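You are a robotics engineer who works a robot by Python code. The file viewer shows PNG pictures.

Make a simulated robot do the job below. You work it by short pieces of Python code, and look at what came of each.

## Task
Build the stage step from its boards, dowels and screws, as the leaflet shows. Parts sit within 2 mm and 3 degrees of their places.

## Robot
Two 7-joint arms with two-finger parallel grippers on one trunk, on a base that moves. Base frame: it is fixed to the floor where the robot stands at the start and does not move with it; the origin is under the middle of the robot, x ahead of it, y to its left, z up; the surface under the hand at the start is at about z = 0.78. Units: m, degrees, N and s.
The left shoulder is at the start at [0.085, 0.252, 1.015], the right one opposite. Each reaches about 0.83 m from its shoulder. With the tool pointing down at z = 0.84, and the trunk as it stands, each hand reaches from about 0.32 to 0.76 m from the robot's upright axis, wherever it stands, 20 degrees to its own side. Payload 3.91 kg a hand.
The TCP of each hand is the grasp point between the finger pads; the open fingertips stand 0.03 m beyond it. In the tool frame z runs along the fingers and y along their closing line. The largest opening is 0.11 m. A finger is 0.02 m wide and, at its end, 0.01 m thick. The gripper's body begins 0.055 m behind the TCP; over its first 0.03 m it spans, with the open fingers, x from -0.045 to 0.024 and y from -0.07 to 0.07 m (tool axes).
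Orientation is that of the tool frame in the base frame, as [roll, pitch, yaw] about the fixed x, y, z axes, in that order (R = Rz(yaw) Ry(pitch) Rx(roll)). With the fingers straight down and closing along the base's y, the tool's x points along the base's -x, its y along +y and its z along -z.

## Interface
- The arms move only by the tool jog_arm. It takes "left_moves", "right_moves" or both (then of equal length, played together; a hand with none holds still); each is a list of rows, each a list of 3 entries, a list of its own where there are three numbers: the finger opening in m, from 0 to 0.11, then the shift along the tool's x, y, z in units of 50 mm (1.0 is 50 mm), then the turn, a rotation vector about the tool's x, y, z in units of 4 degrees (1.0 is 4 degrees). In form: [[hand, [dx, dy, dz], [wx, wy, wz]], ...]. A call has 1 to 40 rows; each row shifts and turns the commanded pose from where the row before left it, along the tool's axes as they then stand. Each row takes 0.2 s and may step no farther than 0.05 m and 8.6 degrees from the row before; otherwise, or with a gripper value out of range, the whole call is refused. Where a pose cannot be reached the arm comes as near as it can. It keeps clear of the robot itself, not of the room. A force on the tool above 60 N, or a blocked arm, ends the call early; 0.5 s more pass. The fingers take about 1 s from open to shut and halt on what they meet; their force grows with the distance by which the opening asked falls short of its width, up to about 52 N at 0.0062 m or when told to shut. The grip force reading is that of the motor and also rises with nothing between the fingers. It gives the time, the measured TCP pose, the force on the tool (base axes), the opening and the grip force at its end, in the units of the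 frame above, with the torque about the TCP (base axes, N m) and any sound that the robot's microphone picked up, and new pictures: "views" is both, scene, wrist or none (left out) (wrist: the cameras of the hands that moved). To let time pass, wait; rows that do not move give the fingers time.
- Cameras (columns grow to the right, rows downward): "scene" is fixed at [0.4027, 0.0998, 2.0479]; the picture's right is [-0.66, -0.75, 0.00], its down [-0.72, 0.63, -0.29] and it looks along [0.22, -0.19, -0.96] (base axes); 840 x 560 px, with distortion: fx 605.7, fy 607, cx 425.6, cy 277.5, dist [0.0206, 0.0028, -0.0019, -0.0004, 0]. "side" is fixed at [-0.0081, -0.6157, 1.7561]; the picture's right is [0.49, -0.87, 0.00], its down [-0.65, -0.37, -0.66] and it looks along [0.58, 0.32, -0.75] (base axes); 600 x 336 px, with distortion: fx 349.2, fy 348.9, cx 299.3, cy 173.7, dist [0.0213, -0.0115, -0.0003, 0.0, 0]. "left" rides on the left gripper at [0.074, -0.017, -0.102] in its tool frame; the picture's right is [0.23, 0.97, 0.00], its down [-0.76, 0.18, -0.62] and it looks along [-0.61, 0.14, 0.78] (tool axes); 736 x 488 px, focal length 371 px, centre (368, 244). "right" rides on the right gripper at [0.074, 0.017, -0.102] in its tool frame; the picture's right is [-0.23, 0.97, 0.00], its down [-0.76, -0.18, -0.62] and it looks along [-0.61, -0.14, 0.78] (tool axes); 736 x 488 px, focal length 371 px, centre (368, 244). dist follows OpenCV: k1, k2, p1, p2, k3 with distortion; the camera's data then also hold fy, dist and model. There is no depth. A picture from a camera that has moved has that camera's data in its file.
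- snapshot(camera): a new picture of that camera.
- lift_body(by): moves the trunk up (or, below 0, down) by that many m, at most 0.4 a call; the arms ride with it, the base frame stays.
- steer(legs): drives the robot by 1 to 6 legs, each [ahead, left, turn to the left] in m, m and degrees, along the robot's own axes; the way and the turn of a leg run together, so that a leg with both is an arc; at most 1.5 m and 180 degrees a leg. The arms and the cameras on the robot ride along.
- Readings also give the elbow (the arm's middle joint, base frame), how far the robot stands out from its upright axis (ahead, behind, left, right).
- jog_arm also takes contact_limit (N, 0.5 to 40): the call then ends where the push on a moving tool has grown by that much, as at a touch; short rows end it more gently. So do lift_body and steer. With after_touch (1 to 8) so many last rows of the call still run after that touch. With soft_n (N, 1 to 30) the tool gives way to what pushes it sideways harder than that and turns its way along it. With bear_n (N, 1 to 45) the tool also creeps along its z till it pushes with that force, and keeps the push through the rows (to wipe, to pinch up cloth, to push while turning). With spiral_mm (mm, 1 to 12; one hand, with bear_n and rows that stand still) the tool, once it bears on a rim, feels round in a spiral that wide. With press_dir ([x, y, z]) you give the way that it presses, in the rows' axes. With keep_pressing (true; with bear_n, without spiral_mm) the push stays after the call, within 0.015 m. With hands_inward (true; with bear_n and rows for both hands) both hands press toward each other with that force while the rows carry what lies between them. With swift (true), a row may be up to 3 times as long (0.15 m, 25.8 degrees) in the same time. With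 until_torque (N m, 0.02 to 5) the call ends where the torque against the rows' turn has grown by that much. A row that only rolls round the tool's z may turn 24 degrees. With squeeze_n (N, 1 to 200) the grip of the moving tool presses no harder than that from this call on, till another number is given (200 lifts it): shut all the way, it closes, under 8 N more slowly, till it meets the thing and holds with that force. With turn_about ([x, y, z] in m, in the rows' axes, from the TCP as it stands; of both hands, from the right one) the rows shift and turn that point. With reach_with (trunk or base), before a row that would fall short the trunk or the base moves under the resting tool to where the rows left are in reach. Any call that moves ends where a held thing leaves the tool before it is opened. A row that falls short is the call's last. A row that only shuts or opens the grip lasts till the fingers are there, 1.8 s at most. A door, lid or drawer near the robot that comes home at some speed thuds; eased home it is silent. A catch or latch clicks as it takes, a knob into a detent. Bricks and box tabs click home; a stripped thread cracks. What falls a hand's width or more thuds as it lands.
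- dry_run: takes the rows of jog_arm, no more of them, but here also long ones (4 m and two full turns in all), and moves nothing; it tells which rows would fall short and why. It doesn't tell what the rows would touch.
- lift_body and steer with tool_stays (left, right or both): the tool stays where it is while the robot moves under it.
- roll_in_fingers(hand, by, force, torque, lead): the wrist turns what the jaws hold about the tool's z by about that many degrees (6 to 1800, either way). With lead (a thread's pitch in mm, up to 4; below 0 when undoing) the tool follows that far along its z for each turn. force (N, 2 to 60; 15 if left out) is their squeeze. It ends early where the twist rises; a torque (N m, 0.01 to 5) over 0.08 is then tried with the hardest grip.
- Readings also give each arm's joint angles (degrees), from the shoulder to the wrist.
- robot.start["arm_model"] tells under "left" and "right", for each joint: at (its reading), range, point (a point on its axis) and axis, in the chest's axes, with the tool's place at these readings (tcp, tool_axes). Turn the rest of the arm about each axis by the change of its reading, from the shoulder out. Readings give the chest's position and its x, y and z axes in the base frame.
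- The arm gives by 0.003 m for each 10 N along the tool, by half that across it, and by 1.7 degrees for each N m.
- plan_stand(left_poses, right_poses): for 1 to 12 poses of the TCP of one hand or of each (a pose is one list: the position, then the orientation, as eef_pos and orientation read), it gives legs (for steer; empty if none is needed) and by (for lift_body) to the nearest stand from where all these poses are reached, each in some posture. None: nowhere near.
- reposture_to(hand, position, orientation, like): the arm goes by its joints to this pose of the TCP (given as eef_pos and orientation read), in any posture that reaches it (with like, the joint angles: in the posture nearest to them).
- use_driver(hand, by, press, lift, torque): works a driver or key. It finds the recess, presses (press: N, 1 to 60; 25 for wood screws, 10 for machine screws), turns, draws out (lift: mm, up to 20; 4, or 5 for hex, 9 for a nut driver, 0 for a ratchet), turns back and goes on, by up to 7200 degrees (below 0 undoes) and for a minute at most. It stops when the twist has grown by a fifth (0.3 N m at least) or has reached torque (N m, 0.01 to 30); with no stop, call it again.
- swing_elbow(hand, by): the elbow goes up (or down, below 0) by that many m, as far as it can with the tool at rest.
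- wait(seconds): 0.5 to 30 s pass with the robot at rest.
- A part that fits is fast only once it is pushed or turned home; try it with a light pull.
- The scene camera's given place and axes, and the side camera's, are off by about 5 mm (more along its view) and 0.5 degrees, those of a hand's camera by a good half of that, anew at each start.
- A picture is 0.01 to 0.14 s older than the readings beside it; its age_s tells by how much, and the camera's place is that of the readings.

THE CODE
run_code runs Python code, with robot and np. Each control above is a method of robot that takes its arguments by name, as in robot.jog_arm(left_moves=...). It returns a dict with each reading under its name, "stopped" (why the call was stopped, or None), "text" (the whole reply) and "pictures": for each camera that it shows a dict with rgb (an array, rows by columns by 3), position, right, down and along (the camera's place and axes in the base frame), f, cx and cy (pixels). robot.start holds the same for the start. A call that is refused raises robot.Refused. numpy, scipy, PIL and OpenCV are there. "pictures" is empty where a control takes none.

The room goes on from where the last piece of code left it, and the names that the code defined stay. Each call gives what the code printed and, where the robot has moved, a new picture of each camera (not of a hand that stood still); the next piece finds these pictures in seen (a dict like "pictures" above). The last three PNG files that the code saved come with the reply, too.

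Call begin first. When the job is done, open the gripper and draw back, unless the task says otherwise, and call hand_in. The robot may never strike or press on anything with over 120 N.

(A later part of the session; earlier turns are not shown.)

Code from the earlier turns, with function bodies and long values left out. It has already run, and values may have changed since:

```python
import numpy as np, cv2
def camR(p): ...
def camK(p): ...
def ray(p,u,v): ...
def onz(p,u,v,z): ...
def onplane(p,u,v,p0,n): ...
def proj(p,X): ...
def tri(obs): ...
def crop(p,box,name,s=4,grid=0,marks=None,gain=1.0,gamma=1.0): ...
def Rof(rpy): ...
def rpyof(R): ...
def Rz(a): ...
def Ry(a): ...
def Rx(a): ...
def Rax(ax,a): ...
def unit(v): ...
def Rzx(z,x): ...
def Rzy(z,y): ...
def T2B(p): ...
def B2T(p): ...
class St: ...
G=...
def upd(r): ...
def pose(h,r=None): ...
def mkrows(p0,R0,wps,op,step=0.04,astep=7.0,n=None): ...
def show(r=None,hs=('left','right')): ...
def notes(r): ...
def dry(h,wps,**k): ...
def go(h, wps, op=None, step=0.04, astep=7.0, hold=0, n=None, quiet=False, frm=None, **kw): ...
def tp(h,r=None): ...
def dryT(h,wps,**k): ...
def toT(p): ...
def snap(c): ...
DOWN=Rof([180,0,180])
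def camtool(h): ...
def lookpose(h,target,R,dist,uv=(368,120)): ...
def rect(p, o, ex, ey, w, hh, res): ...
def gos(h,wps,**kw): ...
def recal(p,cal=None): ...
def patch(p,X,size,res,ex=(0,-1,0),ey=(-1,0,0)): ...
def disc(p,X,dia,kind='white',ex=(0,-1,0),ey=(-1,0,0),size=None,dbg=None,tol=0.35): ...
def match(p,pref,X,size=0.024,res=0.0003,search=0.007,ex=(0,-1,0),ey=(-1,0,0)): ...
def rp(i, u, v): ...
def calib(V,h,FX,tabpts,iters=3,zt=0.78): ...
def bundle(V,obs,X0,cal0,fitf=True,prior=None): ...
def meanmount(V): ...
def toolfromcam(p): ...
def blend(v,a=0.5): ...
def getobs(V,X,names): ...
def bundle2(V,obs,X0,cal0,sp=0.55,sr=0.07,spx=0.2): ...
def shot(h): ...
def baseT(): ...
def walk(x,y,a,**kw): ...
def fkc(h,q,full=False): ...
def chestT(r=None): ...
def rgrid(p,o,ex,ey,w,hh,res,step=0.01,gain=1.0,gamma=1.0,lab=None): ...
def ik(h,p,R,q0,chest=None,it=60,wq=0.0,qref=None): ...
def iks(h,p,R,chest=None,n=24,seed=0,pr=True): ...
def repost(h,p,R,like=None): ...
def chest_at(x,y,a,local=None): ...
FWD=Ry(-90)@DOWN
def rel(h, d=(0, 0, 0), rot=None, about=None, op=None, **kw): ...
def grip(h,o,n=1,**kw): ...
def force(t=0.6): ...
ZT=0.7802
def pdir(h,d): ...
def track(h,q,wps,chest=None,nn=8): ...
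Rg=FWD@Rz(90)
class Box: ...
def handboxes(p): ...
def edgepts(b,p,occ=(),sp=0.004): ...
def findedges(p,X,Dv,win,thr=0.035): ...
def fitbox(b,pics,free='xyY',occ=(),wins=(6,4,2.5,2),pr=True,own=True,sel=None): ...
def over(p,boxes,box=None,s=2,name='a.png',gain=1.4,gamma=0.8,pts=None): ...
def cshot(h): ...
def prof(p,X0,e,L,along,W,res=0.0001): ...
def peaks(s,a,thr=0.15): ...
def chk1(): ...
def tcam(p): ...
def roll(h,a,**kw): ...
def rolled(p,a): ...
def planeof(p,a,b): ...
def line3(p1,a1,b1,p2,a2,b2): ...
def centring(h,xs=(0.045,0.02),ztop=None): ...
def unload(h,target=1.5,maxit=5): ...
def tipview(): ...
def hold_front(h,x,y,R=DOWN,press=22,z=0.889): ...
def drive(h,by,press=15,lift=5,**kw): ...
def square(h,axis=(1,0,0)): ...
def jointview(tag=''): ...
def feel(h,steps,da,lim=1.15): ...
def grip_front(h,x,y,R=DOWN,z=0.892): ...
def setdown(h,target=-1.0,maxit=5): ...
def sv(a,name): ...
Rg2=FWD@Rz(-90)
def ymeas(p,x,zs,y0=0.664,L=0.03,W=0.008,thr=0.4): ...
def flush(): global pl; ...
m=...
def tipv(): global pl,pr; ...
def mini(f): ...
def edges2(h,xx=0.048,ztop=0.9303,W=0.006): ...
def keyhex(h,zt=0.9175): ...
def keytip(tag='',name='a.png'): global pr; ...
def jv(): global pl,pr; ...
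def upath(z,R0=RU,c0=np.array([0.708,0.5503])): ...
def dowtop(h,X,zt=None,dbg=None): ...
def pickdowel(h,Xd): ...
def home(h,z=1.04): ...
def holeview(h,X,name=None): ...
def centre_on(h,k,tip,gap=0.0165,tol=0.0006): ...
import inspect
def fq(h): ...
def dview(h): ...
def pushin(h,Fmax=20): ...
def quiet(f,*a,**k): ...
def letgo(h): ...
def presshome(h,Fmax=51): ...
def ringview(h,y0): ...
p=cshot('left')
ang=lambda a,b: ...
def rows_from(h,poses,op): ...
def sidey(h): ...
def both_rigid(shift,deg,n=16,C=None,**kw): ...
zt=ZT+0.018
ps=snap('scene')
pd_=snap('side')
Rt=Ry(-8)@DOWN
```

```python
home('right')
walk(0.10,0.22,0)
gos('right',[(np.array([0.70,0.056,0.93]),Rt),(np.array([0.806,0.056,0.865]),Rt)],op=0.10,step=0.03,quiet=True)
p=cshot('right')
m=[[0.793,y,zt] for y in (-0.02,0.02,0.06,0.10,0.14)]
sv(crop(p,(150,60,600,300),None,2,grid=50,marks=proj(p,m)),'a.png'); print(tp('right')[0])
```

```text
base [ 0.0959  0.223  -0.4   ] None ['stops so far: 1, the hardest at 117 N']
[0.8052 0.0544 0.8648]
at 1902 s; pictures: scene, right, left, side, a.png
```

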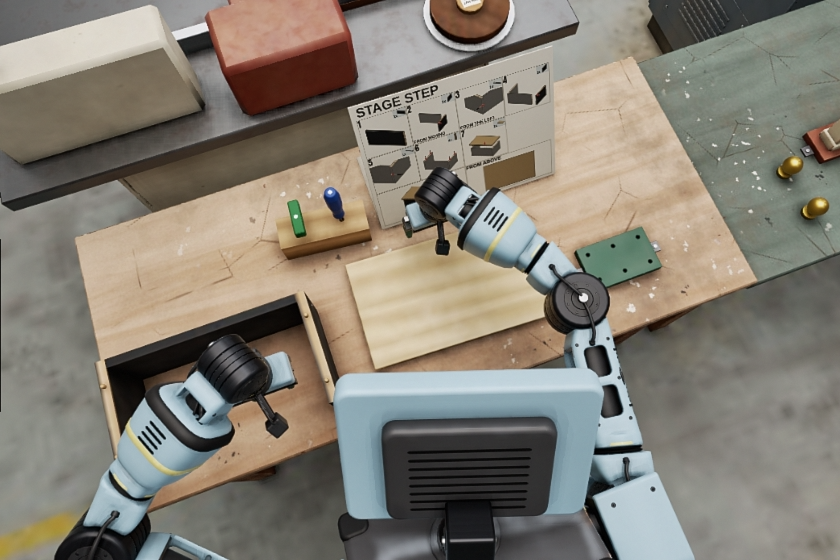

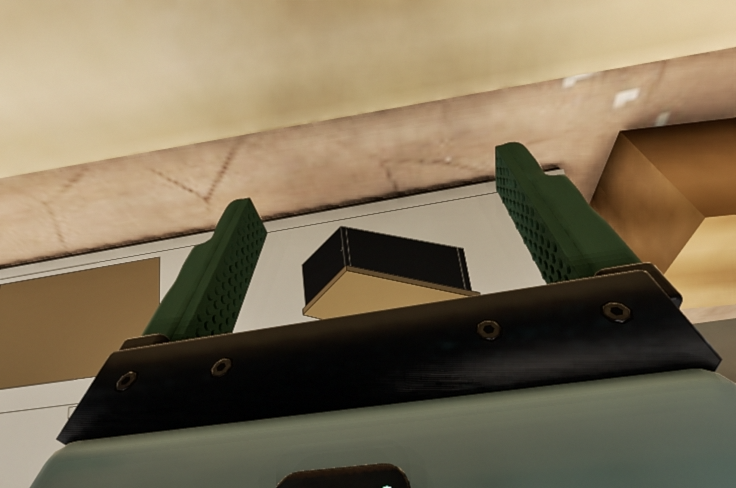

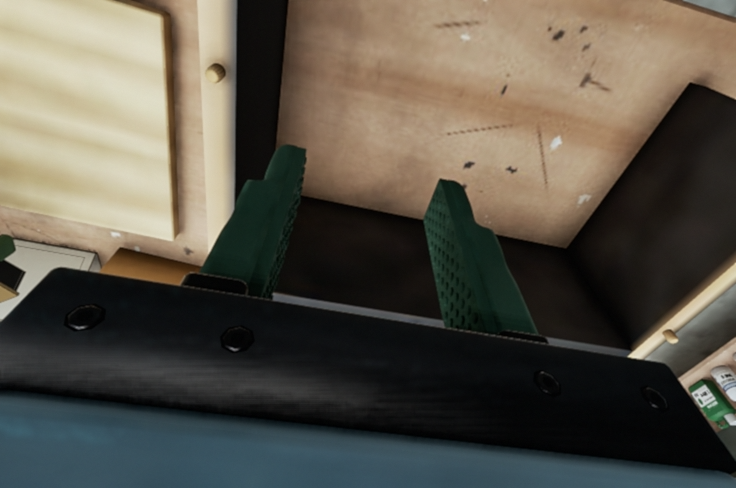

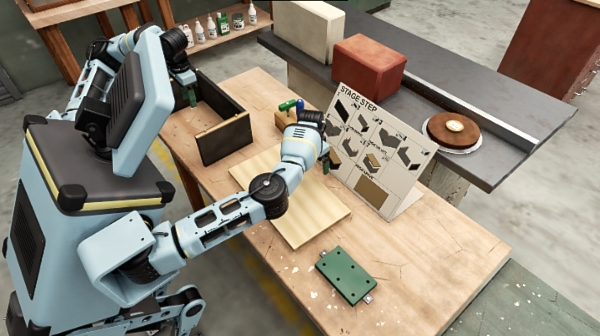

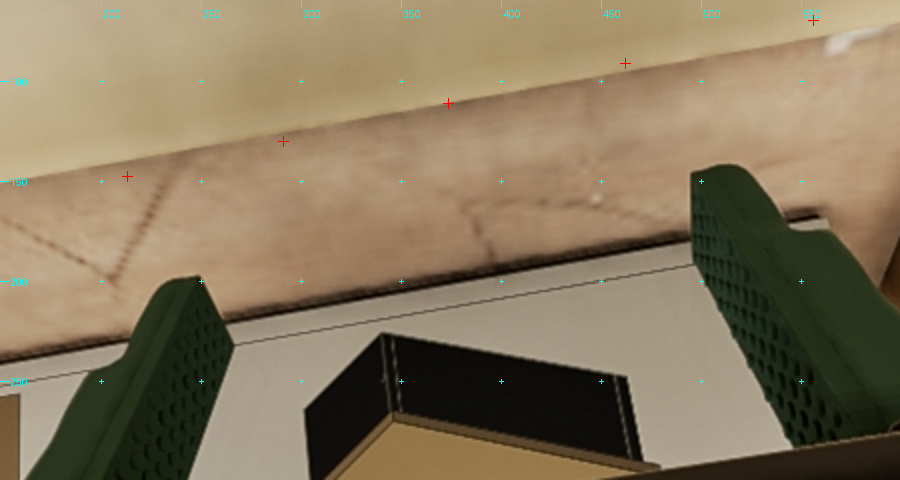

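```python
P=tp('right')[0]
rel('right',(0.811-P[0],0.058-P[1],-0.02),step=0.01,quiet=True)
rel('right',(0,0,0.816-tp('right')[0][2]),step=0.005,contact_limit=3,quiet=True); print(G.last['stopped'],tp('right')[0])
assert not G.last['stopped']
rel('right',(-0.09,0,0),step=0.005,contact_limit=15)
ps=snap('scene')
```

```text
None [0.8109 0.0602 0.8171]
right T [0.7216 0.0597 0.8176] z [ 0.146 -0.001 -0.989] y [-0.005  1.    -0.002] F_T [ 4.9 -0.9  3.1] M_T [ 0.   -0.09  0.04] w 0.0999 gf 0.0 q [125.4, 29.6, -92.6, 82.9, 83.9, -82.8, 53.6]
  t 1908.9 stopped None base [0.1695, 0.1741, -21.3] trunk [-0.276, 0.238] ["right joints allow a turn about the tool's z of: [120.0, -220.0]", 'stops so far: 1, the hardest at 117 N']
at 1909 s; pictures: scene, right, side
```

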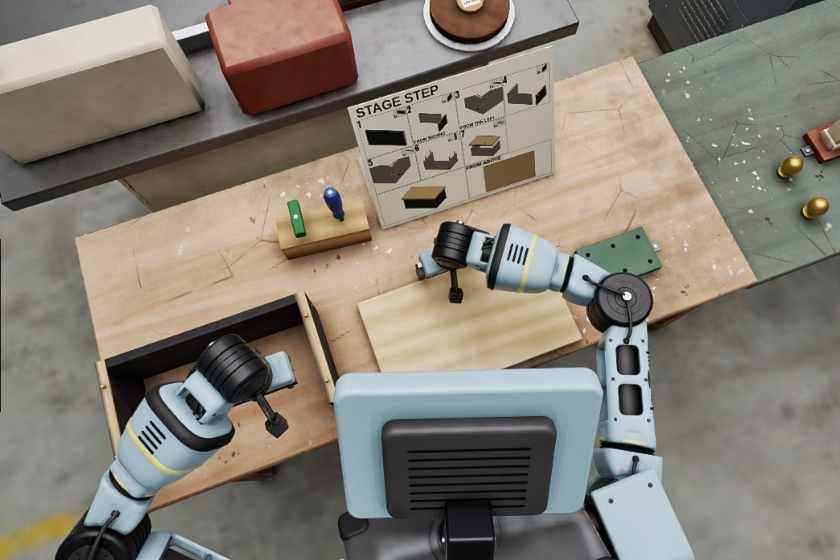

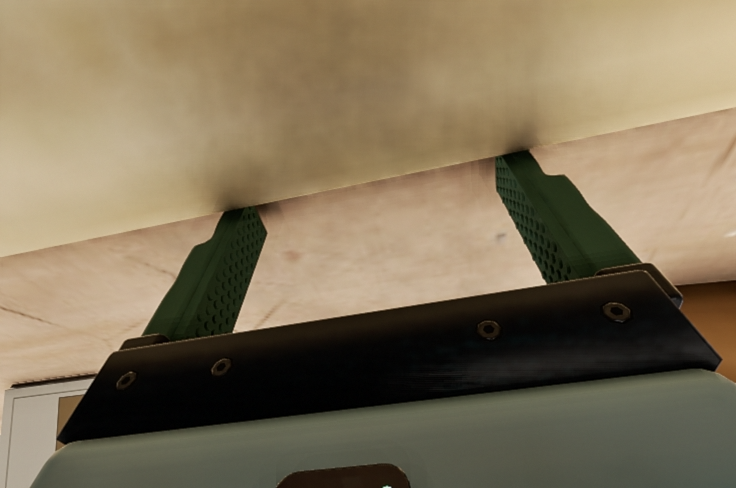

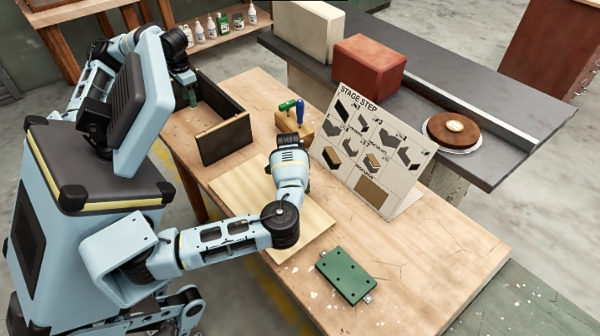

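```python
rel('right',(-0.086,0,0),step=0.005,contact_limit=10)
rel('right',(0.012,0,0),step=0.006,quiet=True)
rel('right',(0,0,0.10),step=0.025,quiet=True)
pr=cshot('right')
```

```text
right T [0.7028 0.0581 0.817 ] z [ 0.148 -0.001 -0.989] y [-0.005  1.    -0.002] F_T [ 0.6 -0.4  0. ] M_T [ 0.01  0.01 -0.01] w 0.0999 gf 0.1 q [126.1, 31.6, -93.6, 88.2, 83.9, -82.5, 57.0]
  t 1910.5 stopped stopped in row 6 (right hand): the force on the tool changed by as much as was asked; the commanded pose now lies on the row's line, as far along as the tool got base [0.1695, 0.1741, -21.3] trunk [-0.275, 0.239] ["right joints allow a turn about the tool's z of: [110.0, -220.0]", 'stops so far: 1, the hardest at 117 N', "stopped in row 6 (right hand): the force on the tool changed by as much as was asked; the commanded pose now lies on the row's line, as far along as the tool got"]
at 1913 s; pictures: scene, right, side
```

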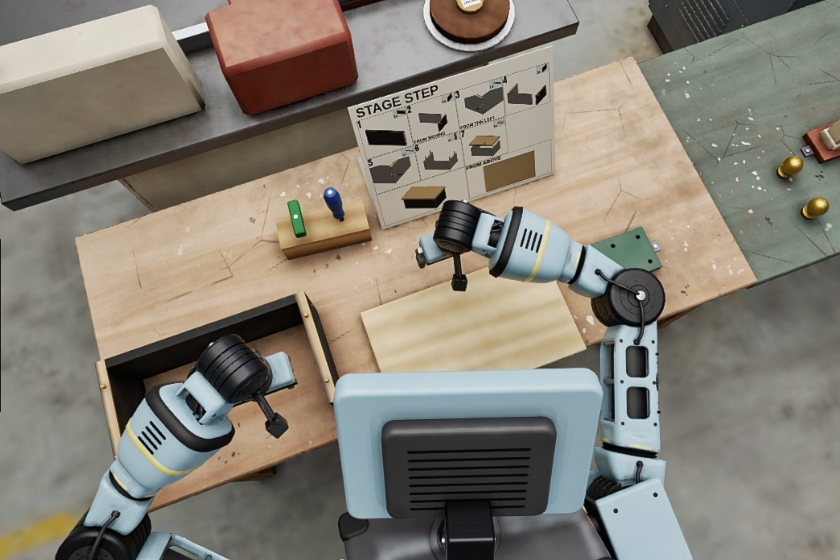

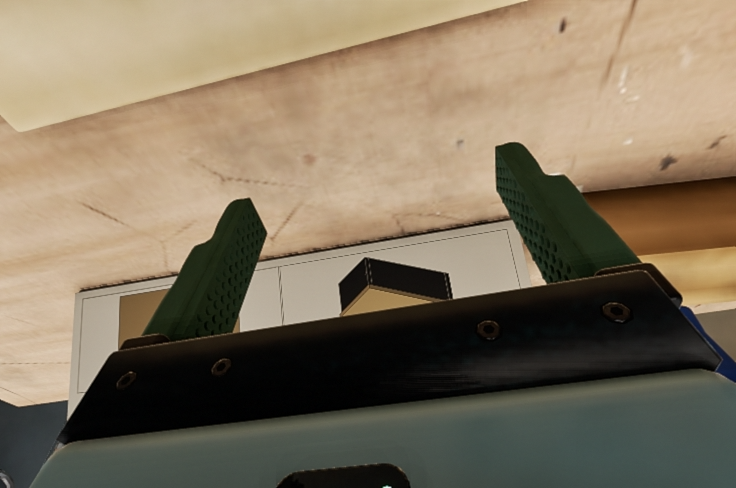

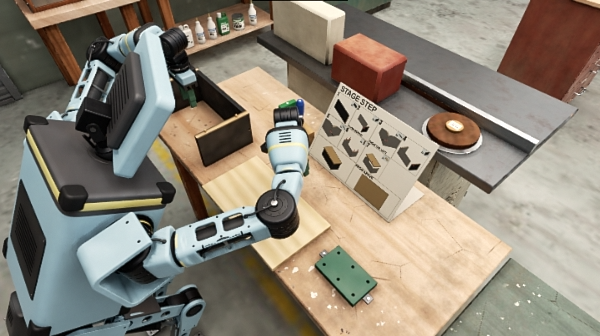

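```python
for uv in [(20,131),(300,58),(520,2)]: print(onz(pr,*uv,zt))
gos('right',[(np.array([0.53,0.03,1.02]),DOWN)],step=0.03,quiet=True)
pr=cshot('right')
```

```text
[ 0.6907 -0.1508  0.7982]
[0.6902 0.0298 0.7982]
[0.6905 0.146  0.7982]
at 1915 s; pictures: scene, right, side
```

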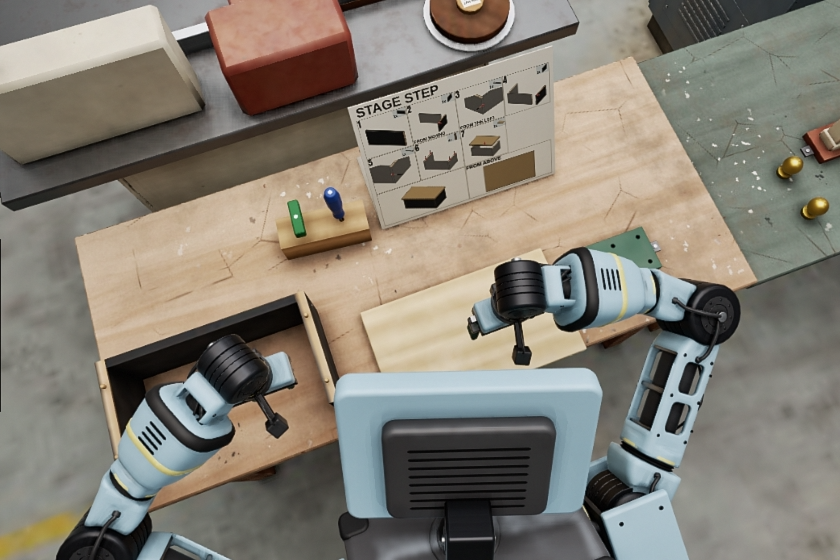

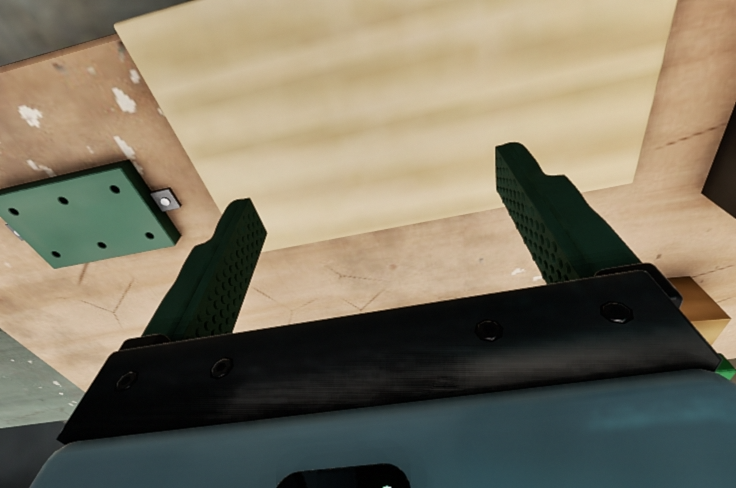

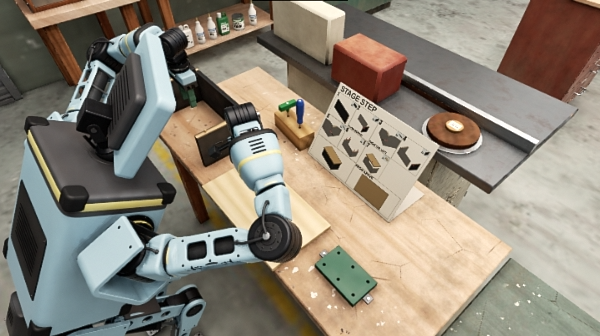

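```python
print(onz(pr,114,24,zt),onz(pr,634,183,zt))
gos('right',[(np.array([0.712,0.058,0.90]),Rt),(np.array([0.712,0.058,0.845]),Rt)],op=0.10,step=0.03,quiet=True)
rel('right',(0,0,0.816-tp('right')[0][2]),step=0.005,contact_limit=3,quiet=True); print(G.last['stopped'],tp('right')[0])
assert not G.last['stopped']
rel('right',(0.634-tp('right')[0][0],0,0),step=0.003,contact_limit=16)
```

```text
[ 0.4538 -0.1537  0.7982] [0.6907 0.2645 0.7982]
None [0.7113 0.0548 0.8176]
right T [0.6378 0.0568 0.8199] z [ 0.141 -0.003 -0.99 ] y [ 0.009  1.    -0.002] F_T [ 5.2 -0.2  4. ] M_T [ 0.01 -0.08  0.01] w 0.0999 gf 0.1 q [126.2, 38.2, -92.8, 104.9, 82.9, -84.7, 67.6]
  t 1924.5 stopped None base [0.1695, 0.1741, -21.3] trunk [-0.275, 0.239] ["right joints allow a turn about the tool's z of: [100.0, -240.0]", 'stops so far: 1, the hardest at 117 N']
at 1925 s; pictures: scene, right, side
```

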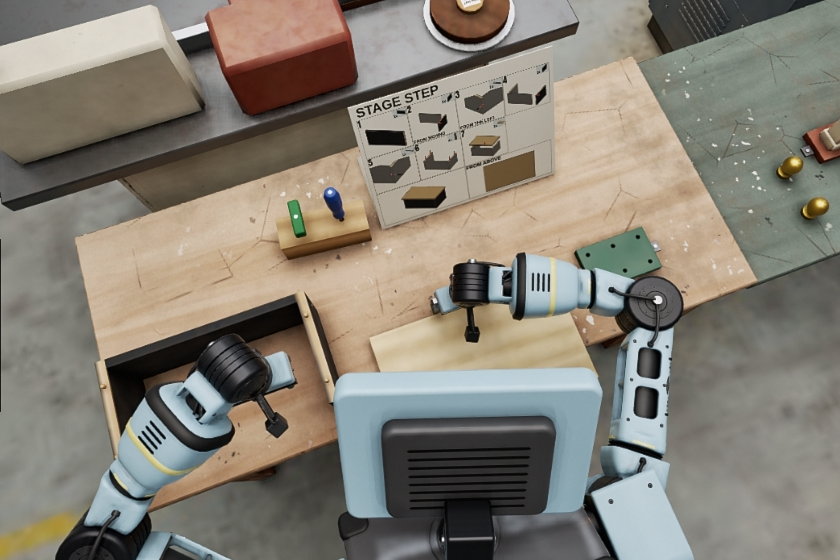

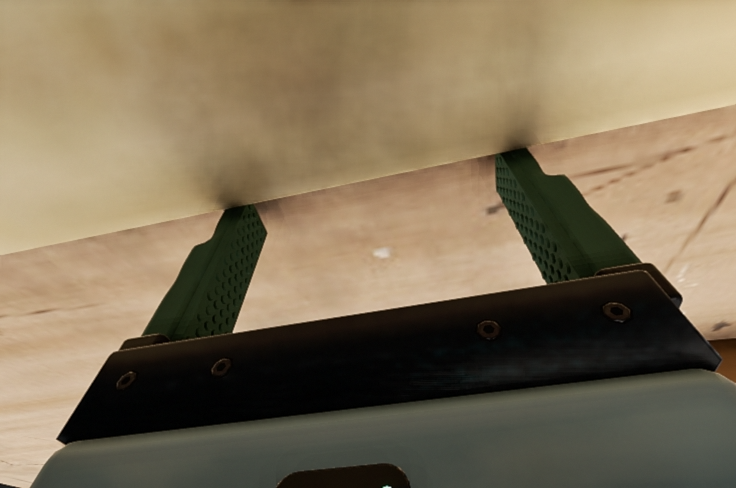

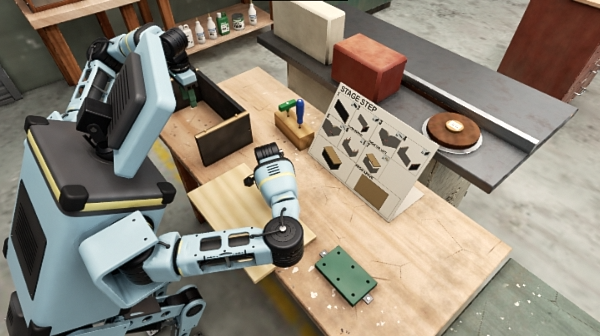

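```python
rel('right',(0.012,0,0),step=0.006,quiet=True)
rel('right',(0,0,0.10),step=0.025,quiet=True)
home('right')
walk(-0.24,0.20,0)
print(FWD,Rg2)
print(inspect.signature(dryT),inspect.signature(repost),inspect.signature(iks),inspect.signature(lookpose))
for W in ([(np.array([0.30,0.0,0.95]),Ry(45)@Rg2),(np.array([0.32,0.03,0.80]),Rg2)],[(np.array([0.30,0.0,0.95]),Ry(45)@Rg2),(np.array([0.32,0.03,0.80]),Rg2),(np.array([0.34,0.0,0.70]),Ry(-15)@Rg2)]):
    print(dryT('right',W,step=0.1,astep=15))
```

```text
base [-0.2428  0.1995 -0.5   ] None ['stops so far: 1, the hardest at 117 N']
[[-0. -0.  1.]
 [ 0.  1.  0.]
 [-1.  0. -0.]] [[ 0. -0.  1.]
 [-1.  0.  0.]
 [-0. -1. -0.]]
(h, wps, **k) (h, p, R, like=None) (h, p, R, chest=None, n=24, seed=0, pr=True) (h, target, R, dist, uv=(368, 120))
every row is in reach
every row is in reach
at 1931 s; pictures: scene, right, left, side
```

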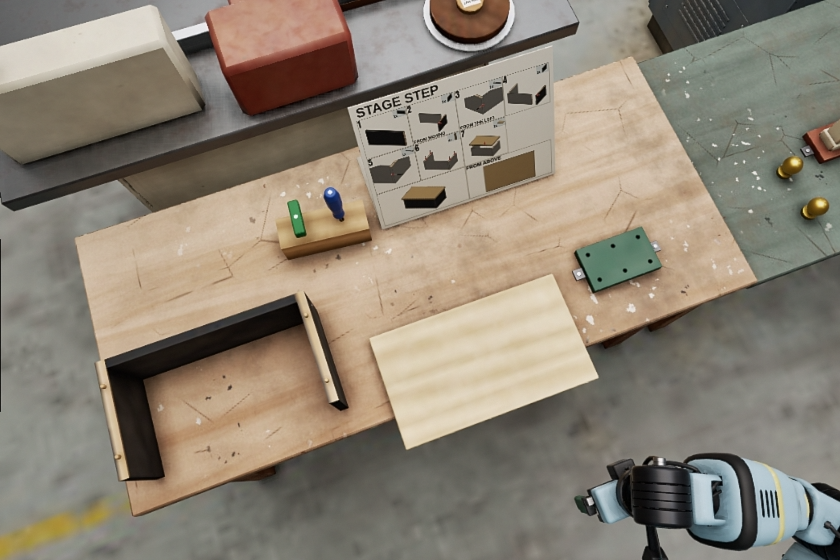

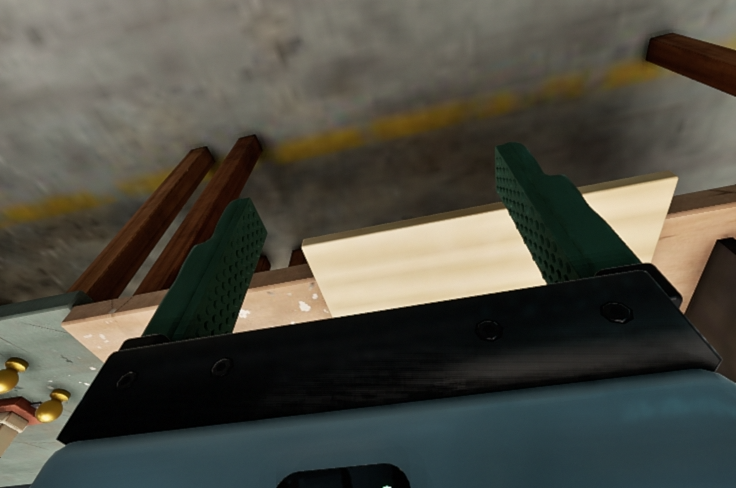

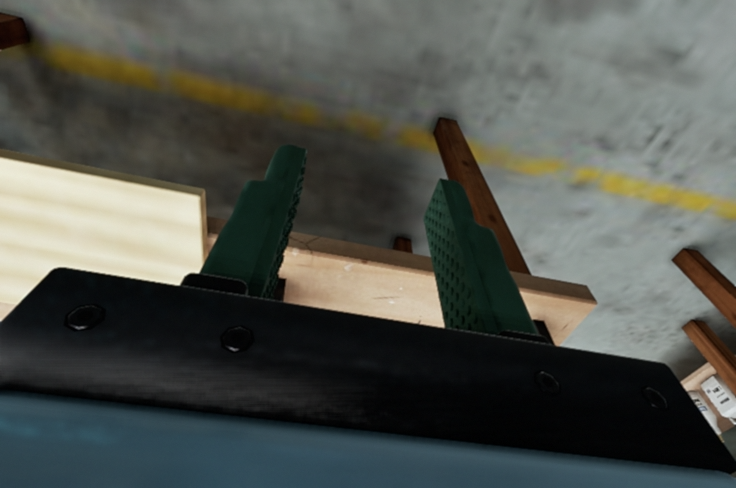

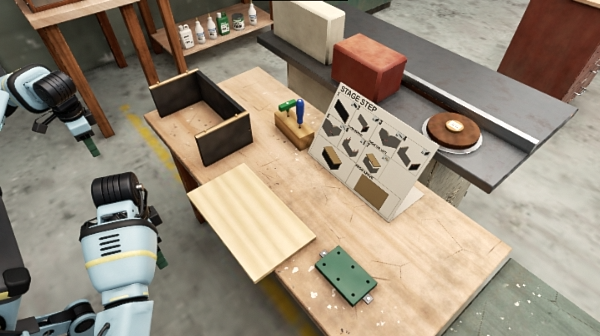

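```python
Rv=Ry(-15)@Rg2
gos('right',[(np.array([0.28,-0.05,0.95]),Ry(45)@Rg2),(np.array([0.31,-0.10,0.80]),Rg2),(np.array([0.34,-0.15,0.69]),Rv)],op=0.06,step=0.04,quiet=True)
quiet(force)
pu=cshot('right'); print(tp('right'))
print(proj(pu,[[0.393,-0.153,ZT],[0.443,-0.135,ZT],[0.453,-0.135,ZT]]))
```

```text
(array([ 0.3413, -0.1492,  0.6889]), array([[ 0.0035,  0.2605,  0.9655],
       [-1.    ,  0.0026,  0.0029],
       [-0.0017, -0.9655,  0.2605]]))
[[233.4389 171.6956]
 [284.1884 156.9448]
 [290.2515 149.8565]]
at 1937 s; pictures: scene, right, side
```

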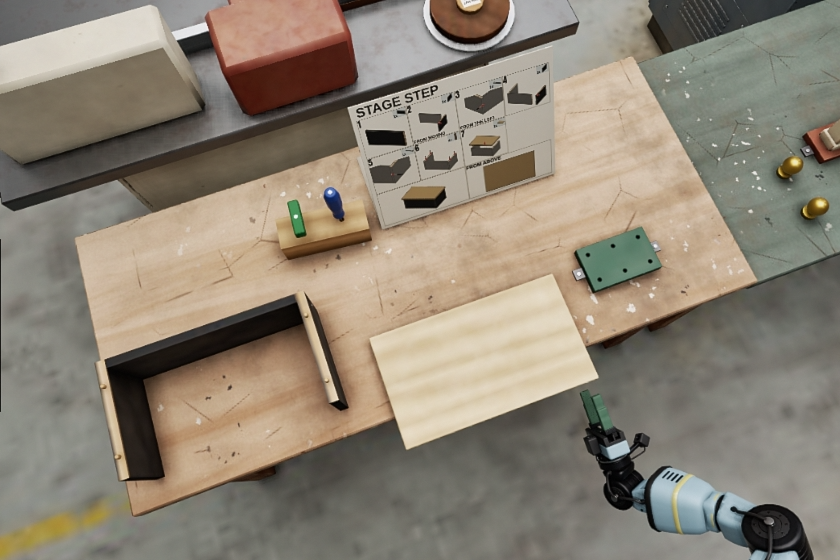

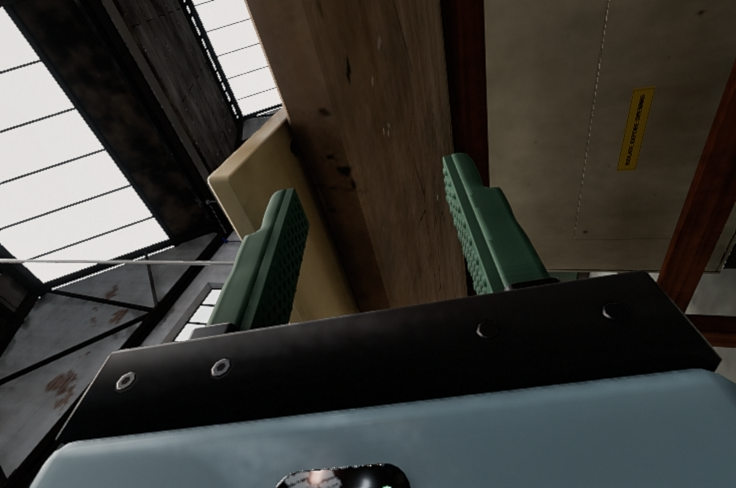

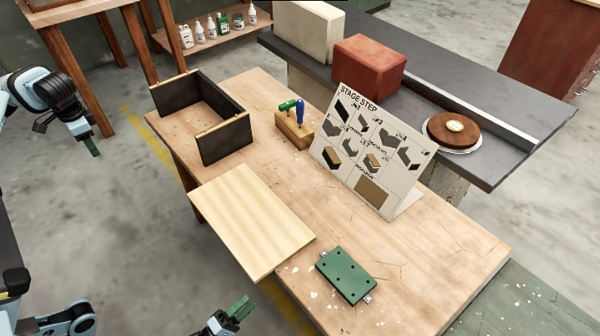

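```python
sv(crop(pu,(195,95,325,215),None,8,grid=10,gain=2.0,gamma=0.6),'a.png')
for uv in [(293,146),(219.5,182),(289,118)]: print(uv,onz(pu,*uv,ZT))
```

```text
(293, 146) [ 0.458  -0.1353  0.7802]
(219.5, 182) [ 0.3803 -0.1544  0.7802]
(289, 118) [ 0.4659 -0.152   0.7802]
at 1937 s; pictures: a.png
```

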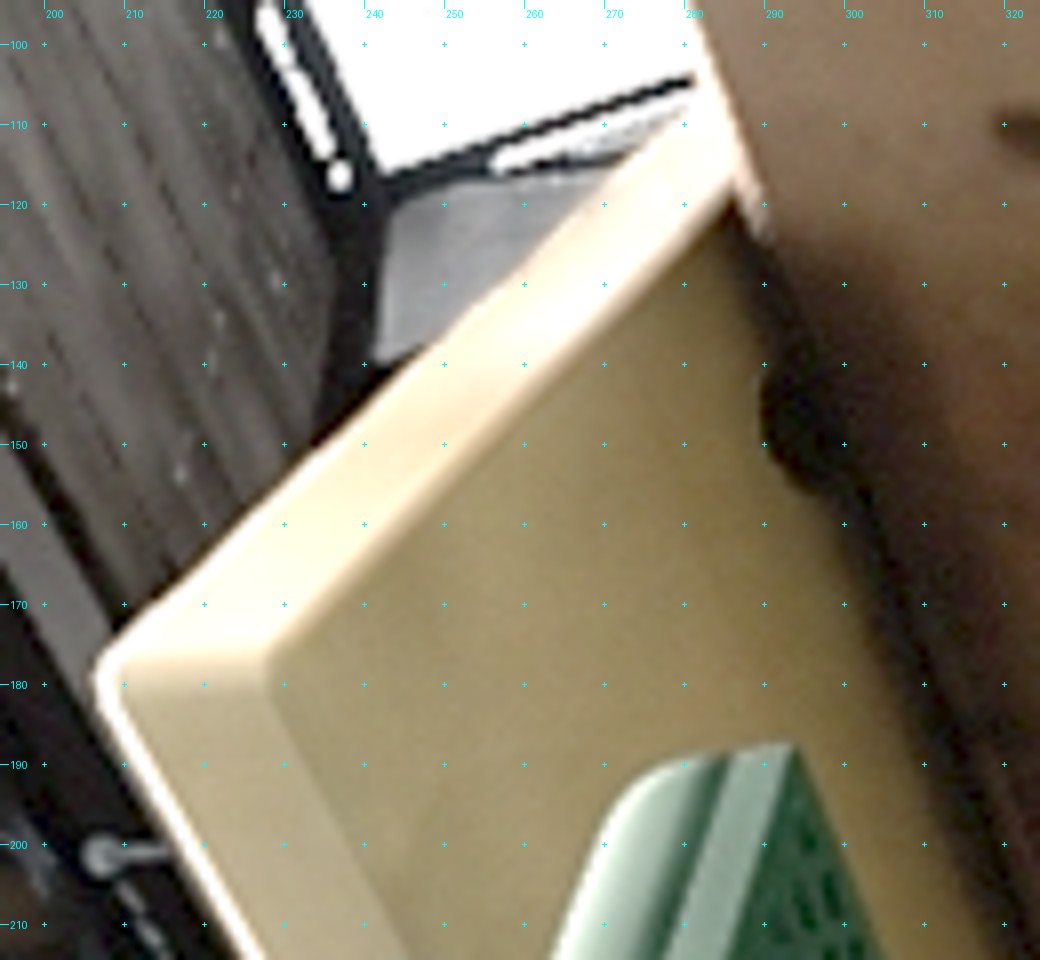

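```python
for uv in [(227.3,177),(289.5,146),(293,147.5),(291,140.5),(296,156),(245,213),(286,119)]: print(uv,onz(pu,*uv,ZT))
print(onz(pu,207.3,179,zt))
```

```text
(227.3, 177) [ 0.387  -0.1533  0.7802]
(289.5, 146) [ 0.4539 -0.1374  0.7802]
(293, 147.5) [ 0.4573 -0.1346  0.7802]
(291, 140.5) [ 0.4581 -0.1394  0.7802]
(296, 156) [ 0.4571 -0.1282  0.7802]
(245, 213) [ 0.3862 -0.1307  0.7802]
(286, 119) [ 0.4618 -0.1531  0.7802]
[ 0.3916 -0.1507  0.7982]
at 1937 s; pictures: none, as the robot has not moved
```

```python
gos('right',[(np.array([0.31,-0.10,0.76]),Rg2),(np.array([0.32,0.056,0.789]),Rg2)],op=0.06,step=0.04,quiet=True)
b=baseT(); print(b)
for xa,z,yc in [(0.55,0.98,0.0),(0.5,0.98,0.0),(0.6,0.95,0.0)]:
    C=np.array([b[0]+xa,b[1]+yc,z])
    print('---',xa,z)
    print(dryT('right',[(np.array([0.32,0.056,z]),Rg2),(C+Rz(45)@[-0.089,0,0],Rz(45)@Rg2),(C+[0,-0.089,0],Rz(90)@Rg2)],step=0.1,astep=15))
    iks('right',C+[0,-0.089,0],Rz(90)@Rg2)
    iks('left',C+[0,0.089,0],Rz(-90)@Rg)
```

```text
[-0.2433  0.1996 -0.5   ]
--- 0.55 0.98
every row is in reach
   q [ 84.  34. -35.  97. -54.  58.  34.] elbow [ 0.07 -0.23  0.85] margin 47
   q [121.  49. -91.  97.   1.  42.  -5.] elbow [ 0.08 -0.29  1.  ] margin 47
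   q [ 74.  10.  -6.  97. -81.  83.  46.] elbow [ 0.07 -0.11  0.78] margin 32
   q [  80.   29.  -27.   97.  119.  -63. -142.] elbow [ 0.07 -0.2   0.83] margin 30
   q [-43. 134.  66.  97.  24.  45. -23.] elbow [ 0.08 -0.28  1.06] margin 13
   q [ 83.  36. -34.  98. -53.  58.  34.] elbow [0.07 0.63 0.85] margin 46
   q [102.  48. -65.  98. -23.  45.  14.] elbow [0.07 0.68 0.94] margin 46
   q [121.  51. -90.  98.   1.  42.  -5.] elbow [0.08 0.69 1.  ] margin 46
   q [ 74.  11.  -5.  98. -80.  84.  46.] elbow [0.07 0.51 0.78] margin 31
   q [  79.   30.  -26.   98.  120.  -63. -142.] elbow [0.07 0.6  0.83] margin 30
   q [-42. 132.  65.  98.  24.  45. -23.] elbow [0.08 0.68 1.06] margin 15
--- 0.5 0.98
right hand would fall short: row 4, 5, 6 (row 4: joint 4 at its end (1 is at the shoulder); short by 0.025 m and 7.0 degrees; another posture of the arm reaches the last pose; with reach_with the robot looks for a place from which the rows are in reach)
   q [ 79.  40. -34. 109. -54.  52.  38.] elbow [ 0.04 -0.26  0.84] margin 35
   q [100.  52. -64. 109. -25.  39.  16.] elbow [ 0.05 -0.3   0.93] margin 35
   q [120.  55. -90. 109.  -0.  36.  -5.] elbow [ 0.05 -0.31  1.  ] margin 35
   q [  76.   35.  -28.  109.  120.  -57. -138.] elbow [ 0.04 -0.24  0.82] margin 34
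   q [ 68.  10.  -4. 109. -82.  83.  52.] elbow [ 0.04 -0.11  0.76] margin 32
   q [  68.    9.   -4.  109.   98.  -84. -128.] elbow [ 0.04 -0.11  0.76] margin 31
   q [ 139.   52. -115.  109.   24.   38.  -25.] elbow [ 0.06 -0.3   1.06] margin 31
   q [-40. 128.  63. 109.  26.  39. -27.] elbow [ 0.06 -0.3   1.06] margin 19
   q [ 78.  41. -33. 110. -53.  52.  38.] elbow [0.04 0.65 0.84] margin 34
   q [119.  57. -89. 110.  -1.  36.  -4.] elbow [0.05 0.71 1.  ] margin 34
   q [  75.   37.  -27.  110.  121.  -57. -138.] elbow [0.04 0.63 0.82] margin 34
   q [ 68.  11.  -3. 110. -81.  83.  52.] elbow [0.04 0.51 0.76] margin 32
   q [ 139.   54. -115.  110.   23.   39.  -25.] elbow [0.06 0.7  1.06] margin 31
   q [  67.   10.   -2.  110.   99.  -84. -128.] elbow [0.05 0.51 0.76] margin 31
   q [-39. 127.  62. 110.  26.  39. -27.] elbow [0.06 0.7  1.07] margin 20
--- 0.6 0.95
every row is in reach
   q [ 99.  38. -60.  82. -30.  54.  12.] elbow [ 0.1  -0.24  0.91] margin 61
   q [ 86.  27. -34.  82. -54.  65.  26.] elbow [ 0.09 -0.2   0.85] margin 50
   q [120.  41. -93.  82.   3.  50. -10.] elbow [ 0.11 -0.25  0.99] margin 50
   q [ 79.   9.  -8.  82. -80.  84.  35.] elbow [ 0.09 -0.11  0.8 ] margin 31
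   q [  81.   19.  -20.   82.  112.  -74. -148.] elbow [ 0.09 -0.15  0.82] margin 24
   q [-48. 141.  66.  82.  23.  52. -23.] elbow [ 0.11 -0.25  1.04] margin 6
   q [ 98.  39. -59.  83. -29.  54.  12.] elbow [0.1  0.64 0.91] margin 61
   q [119.  43. -93.  83.   3.  50.  -9.] elbow [0.11 0.65 0.99] margin 51
   q [ 85.  29. -34.  83. -54.  65.  26.] elbow [0.09 0.59 0.85] margin 50
   q [ 78.  10.  -6.  83. -79.  85.  35.] elbow [0.09 0.5  0.8 ] margin 30
   q [  80.   20.  -19.   83.  113.  -74. -148.] elbow [0.09 0.55 0.82] margin 24
   q [-47. 139.  65.  83.  24.  53. -24.] elbow [0.11 0.64 1.04] margin 8
at 1939 s; pictures: scene, right, side
```

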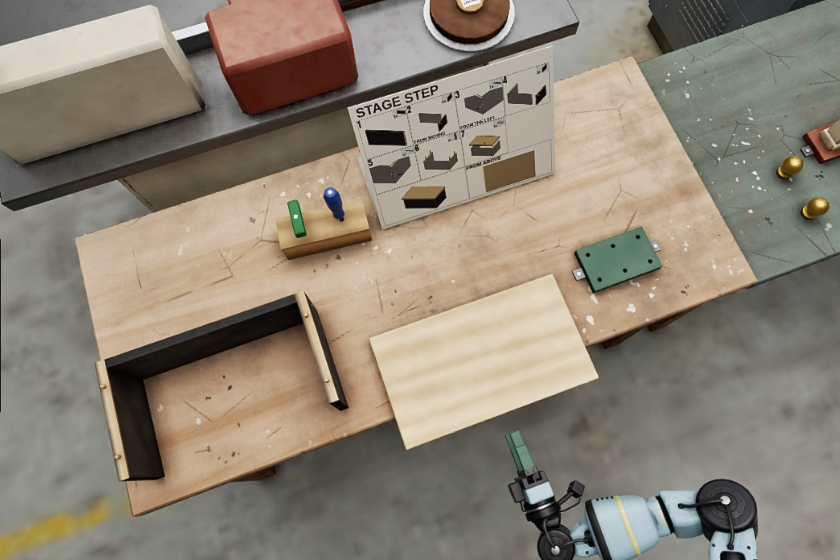

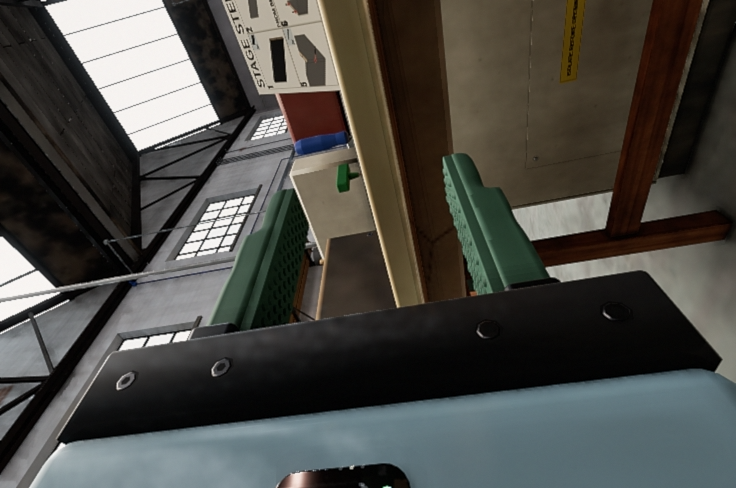

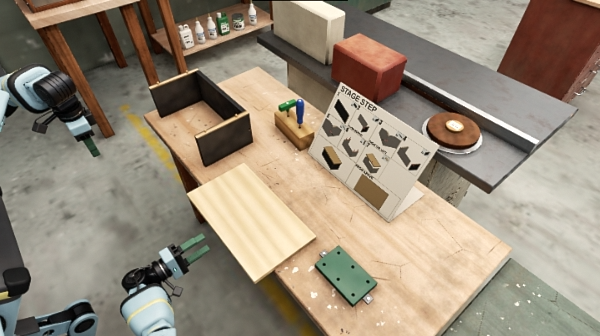

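```python
P,R=tp('right'); print(P,R)
gos('right',[(np.array([0.35,0.056,0.7892]),Rg2)],op=0.06,step=0.02,quiet=True)
gos('right',[(np.array([0.417,0.056,0.7892]),Rg2)],op=0.06,step=0.005,contact_limit=4,quiet=True); print(G.last['stopped'],tp('right'))
p=cshot('right')
m=[[0.387,y,z] for y in (-0.02,0.0,0.02,0.04) for z in (ZT,zt)]
sv(crop(p,(200,0,560,320),None,3,grid=50,gain=1.3,gamma=0.8,marks=proj(p,m)),'a.png')
```

```text
[0.3206 0.0572 0.7909] [[-0.007   0.0017  1.    ]
 [-1.     -0.0052 -0.007 ]
 [ 0.0052 -1.      0.0017]]
None (array([0.4144, 0.0559, 0.7889]), array([[-0.0017,  0.    ,  1.    ],
       [-1.    ,  0.0052, -0.0017],
       [-0.0052, -1.    ,  0.    ]]))
at 1943 s; pictures: scene, right, side, a.png
```

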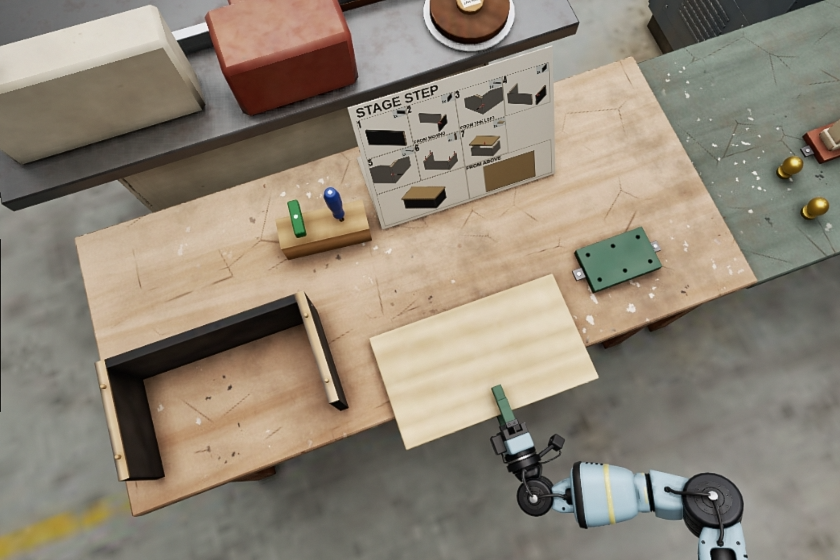

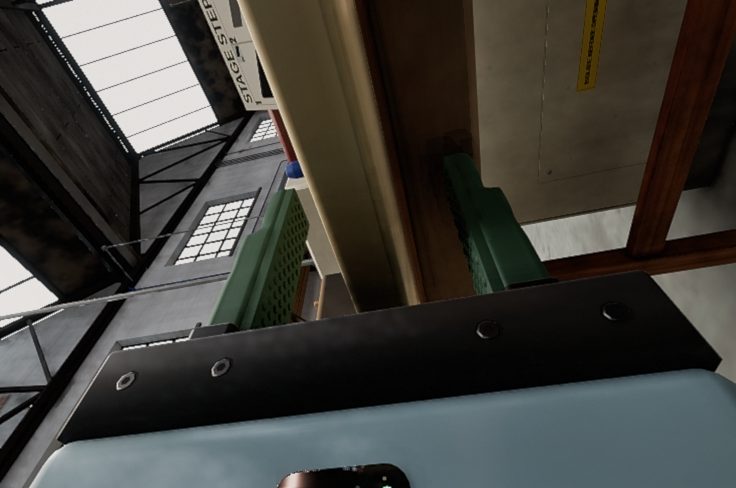

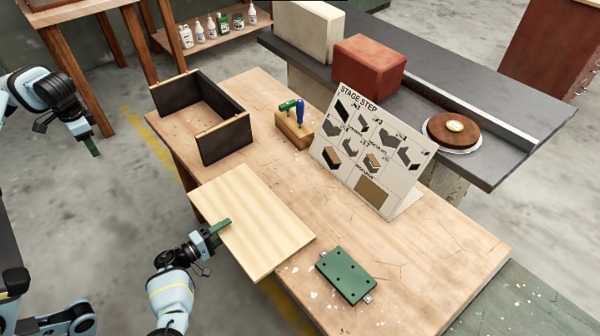

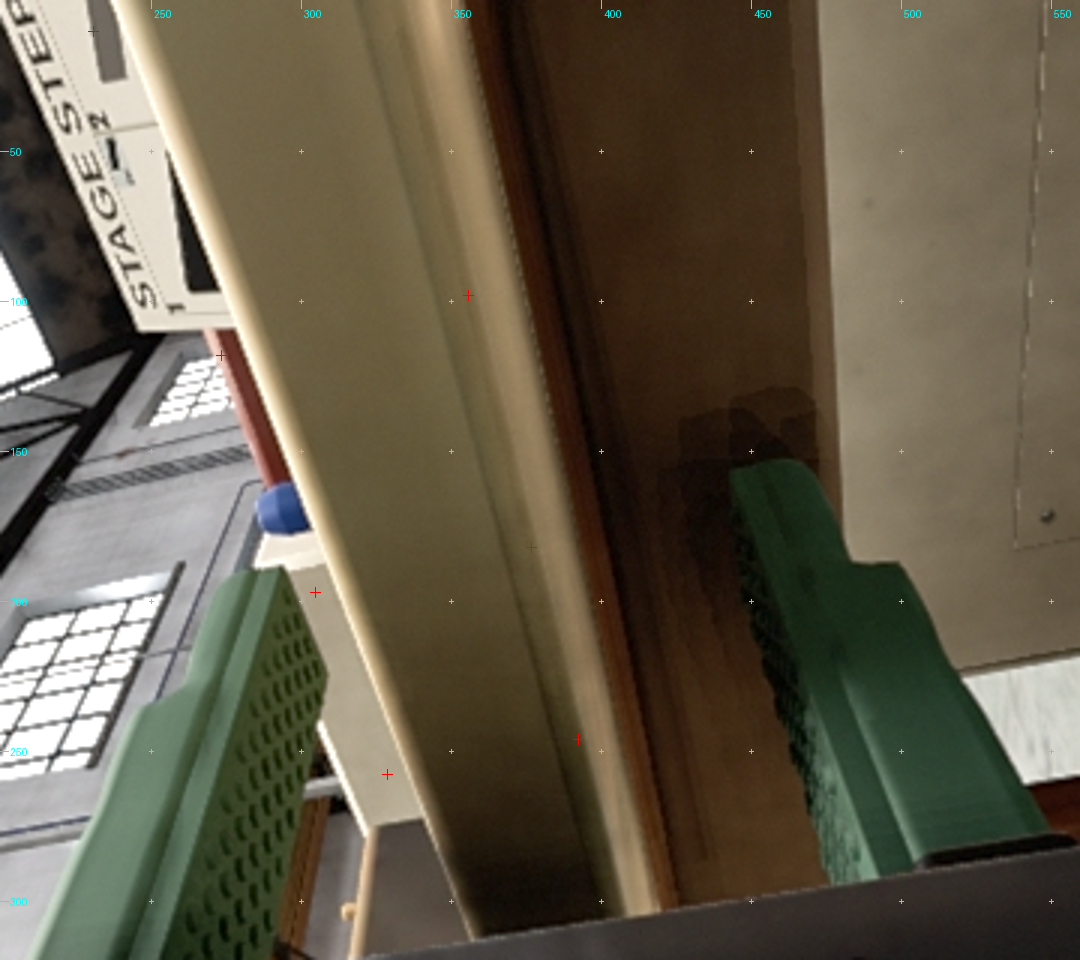

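```python
rel('right',(0.005,0,0),step=0.0025,contact_limit=4,quiet=True); print(G.last['stopped'])
quiet(grip,'right',0.026,n=3); grip('right',0.0,n=3,squeeze_n=200); force()
for i in range(3):
    rel('right',(0,0,0.005),step=0.0025,hold=1,quiet=True); print(tp('right')[0],tp('right')[1][:,2]); force()
```

```text
None
right T [0.4199 0.0561 0.7888] z [ 1.    -0.002  0.   ] y [ 0.     0.003 -1.   ] F_T [-0.1 -0.5  0.1] M_T [-0.02 -0.04 -0.02] w 0.0179 gf 52.2 q [101.3, 32.0, -99.2, 97.9, -29.7, -72.0, 18.8]
  t 1946.8 stopped None base [-0.1556, 0.2734, -21.5] trunk [-0.277, 0.238] ['left_mean force: [0.02, 0.08, -0.15]', 'right_mean force: [0.02, 0.1, 0.1]', "right joints allow a turn about the tool's z of: [250.0, -220.0]", 'stops so far: 1, the hardest at 117 N']
left F [ 0.1 -0.3 -0.2] M [ 0.02 -0.    0.  ] right F [ 0.2 -0.3 -0.1] M [-0.05  0.02 -0.03]
[0.4213 0.0563 0.7927] [ 0.9999 -0.0017 -0.014 ]
left F [0.1 0.1 0.1] M [-0.03 -0.03 -0.01] right F [-0.5  0.7 -8.5] M [-0.06  0.5   0.02]
[0.4214 0.0557 0.7955] [ 0.9994  0.0018 -0.0349]
left F [-0.1  0.1 -0.2] M [-0.02  0.02  0.01] right F [ -0.2   0.  -11.4] M [0.01 1.01 0.  ]
[0.4201 0.0563 0.8019] [ 1.     -0.0017 -0.007 ]
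left F [-0.  -0.2  0.3] M [-0.01  0.03  0.01] right F [ -0.4   0.1 -11.3] M [-0.    1.06  0.01]
at 1952 s; pictures: scene, right, side
```

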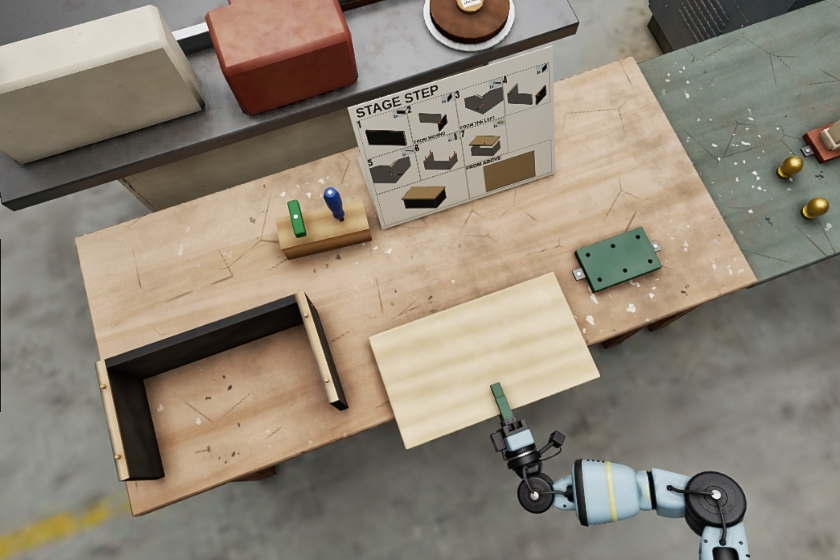

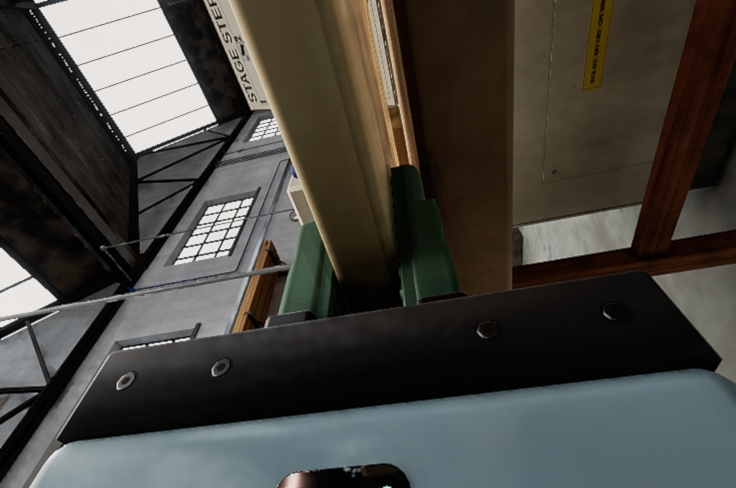

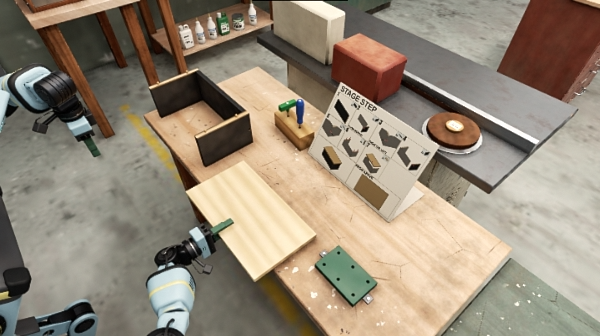

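```python
gos('right',[(np.array([0.42,0.056,0.86]),Rg2),(np.array([0.29,0.06,0.97]),Rg2)],step=0.015,quiet=True); force()
walk(0.0,-0.10,0); force(); print(tp('right'))
```

```text
left F [-0.  0. -0.] M [-0.02  0.03 -0.01] right F [  0.4   0.2 -11.6] M [ 0.01  1.04 -0.05]
base [ 0.003  -0.0975 -0.3   ] None ['stops so far: 1, the hardest at 117 N']
left F [-0.1  0.3 -0.3] M [-0.02  0.    0.02] right F [  0.6   0.1 -11.6] M [-0.01  1.   -0.03]
(array([ 0.5379, -0.2342,  0.9695]), array([[ 0.0017,  0.0087,  1.    ],
       [-1.    ,  0.0018,  0.0017],
       [-0.0017, -1.    ,  0.0087]]))
at 1961 s; pictures: scene, right, left, side
```

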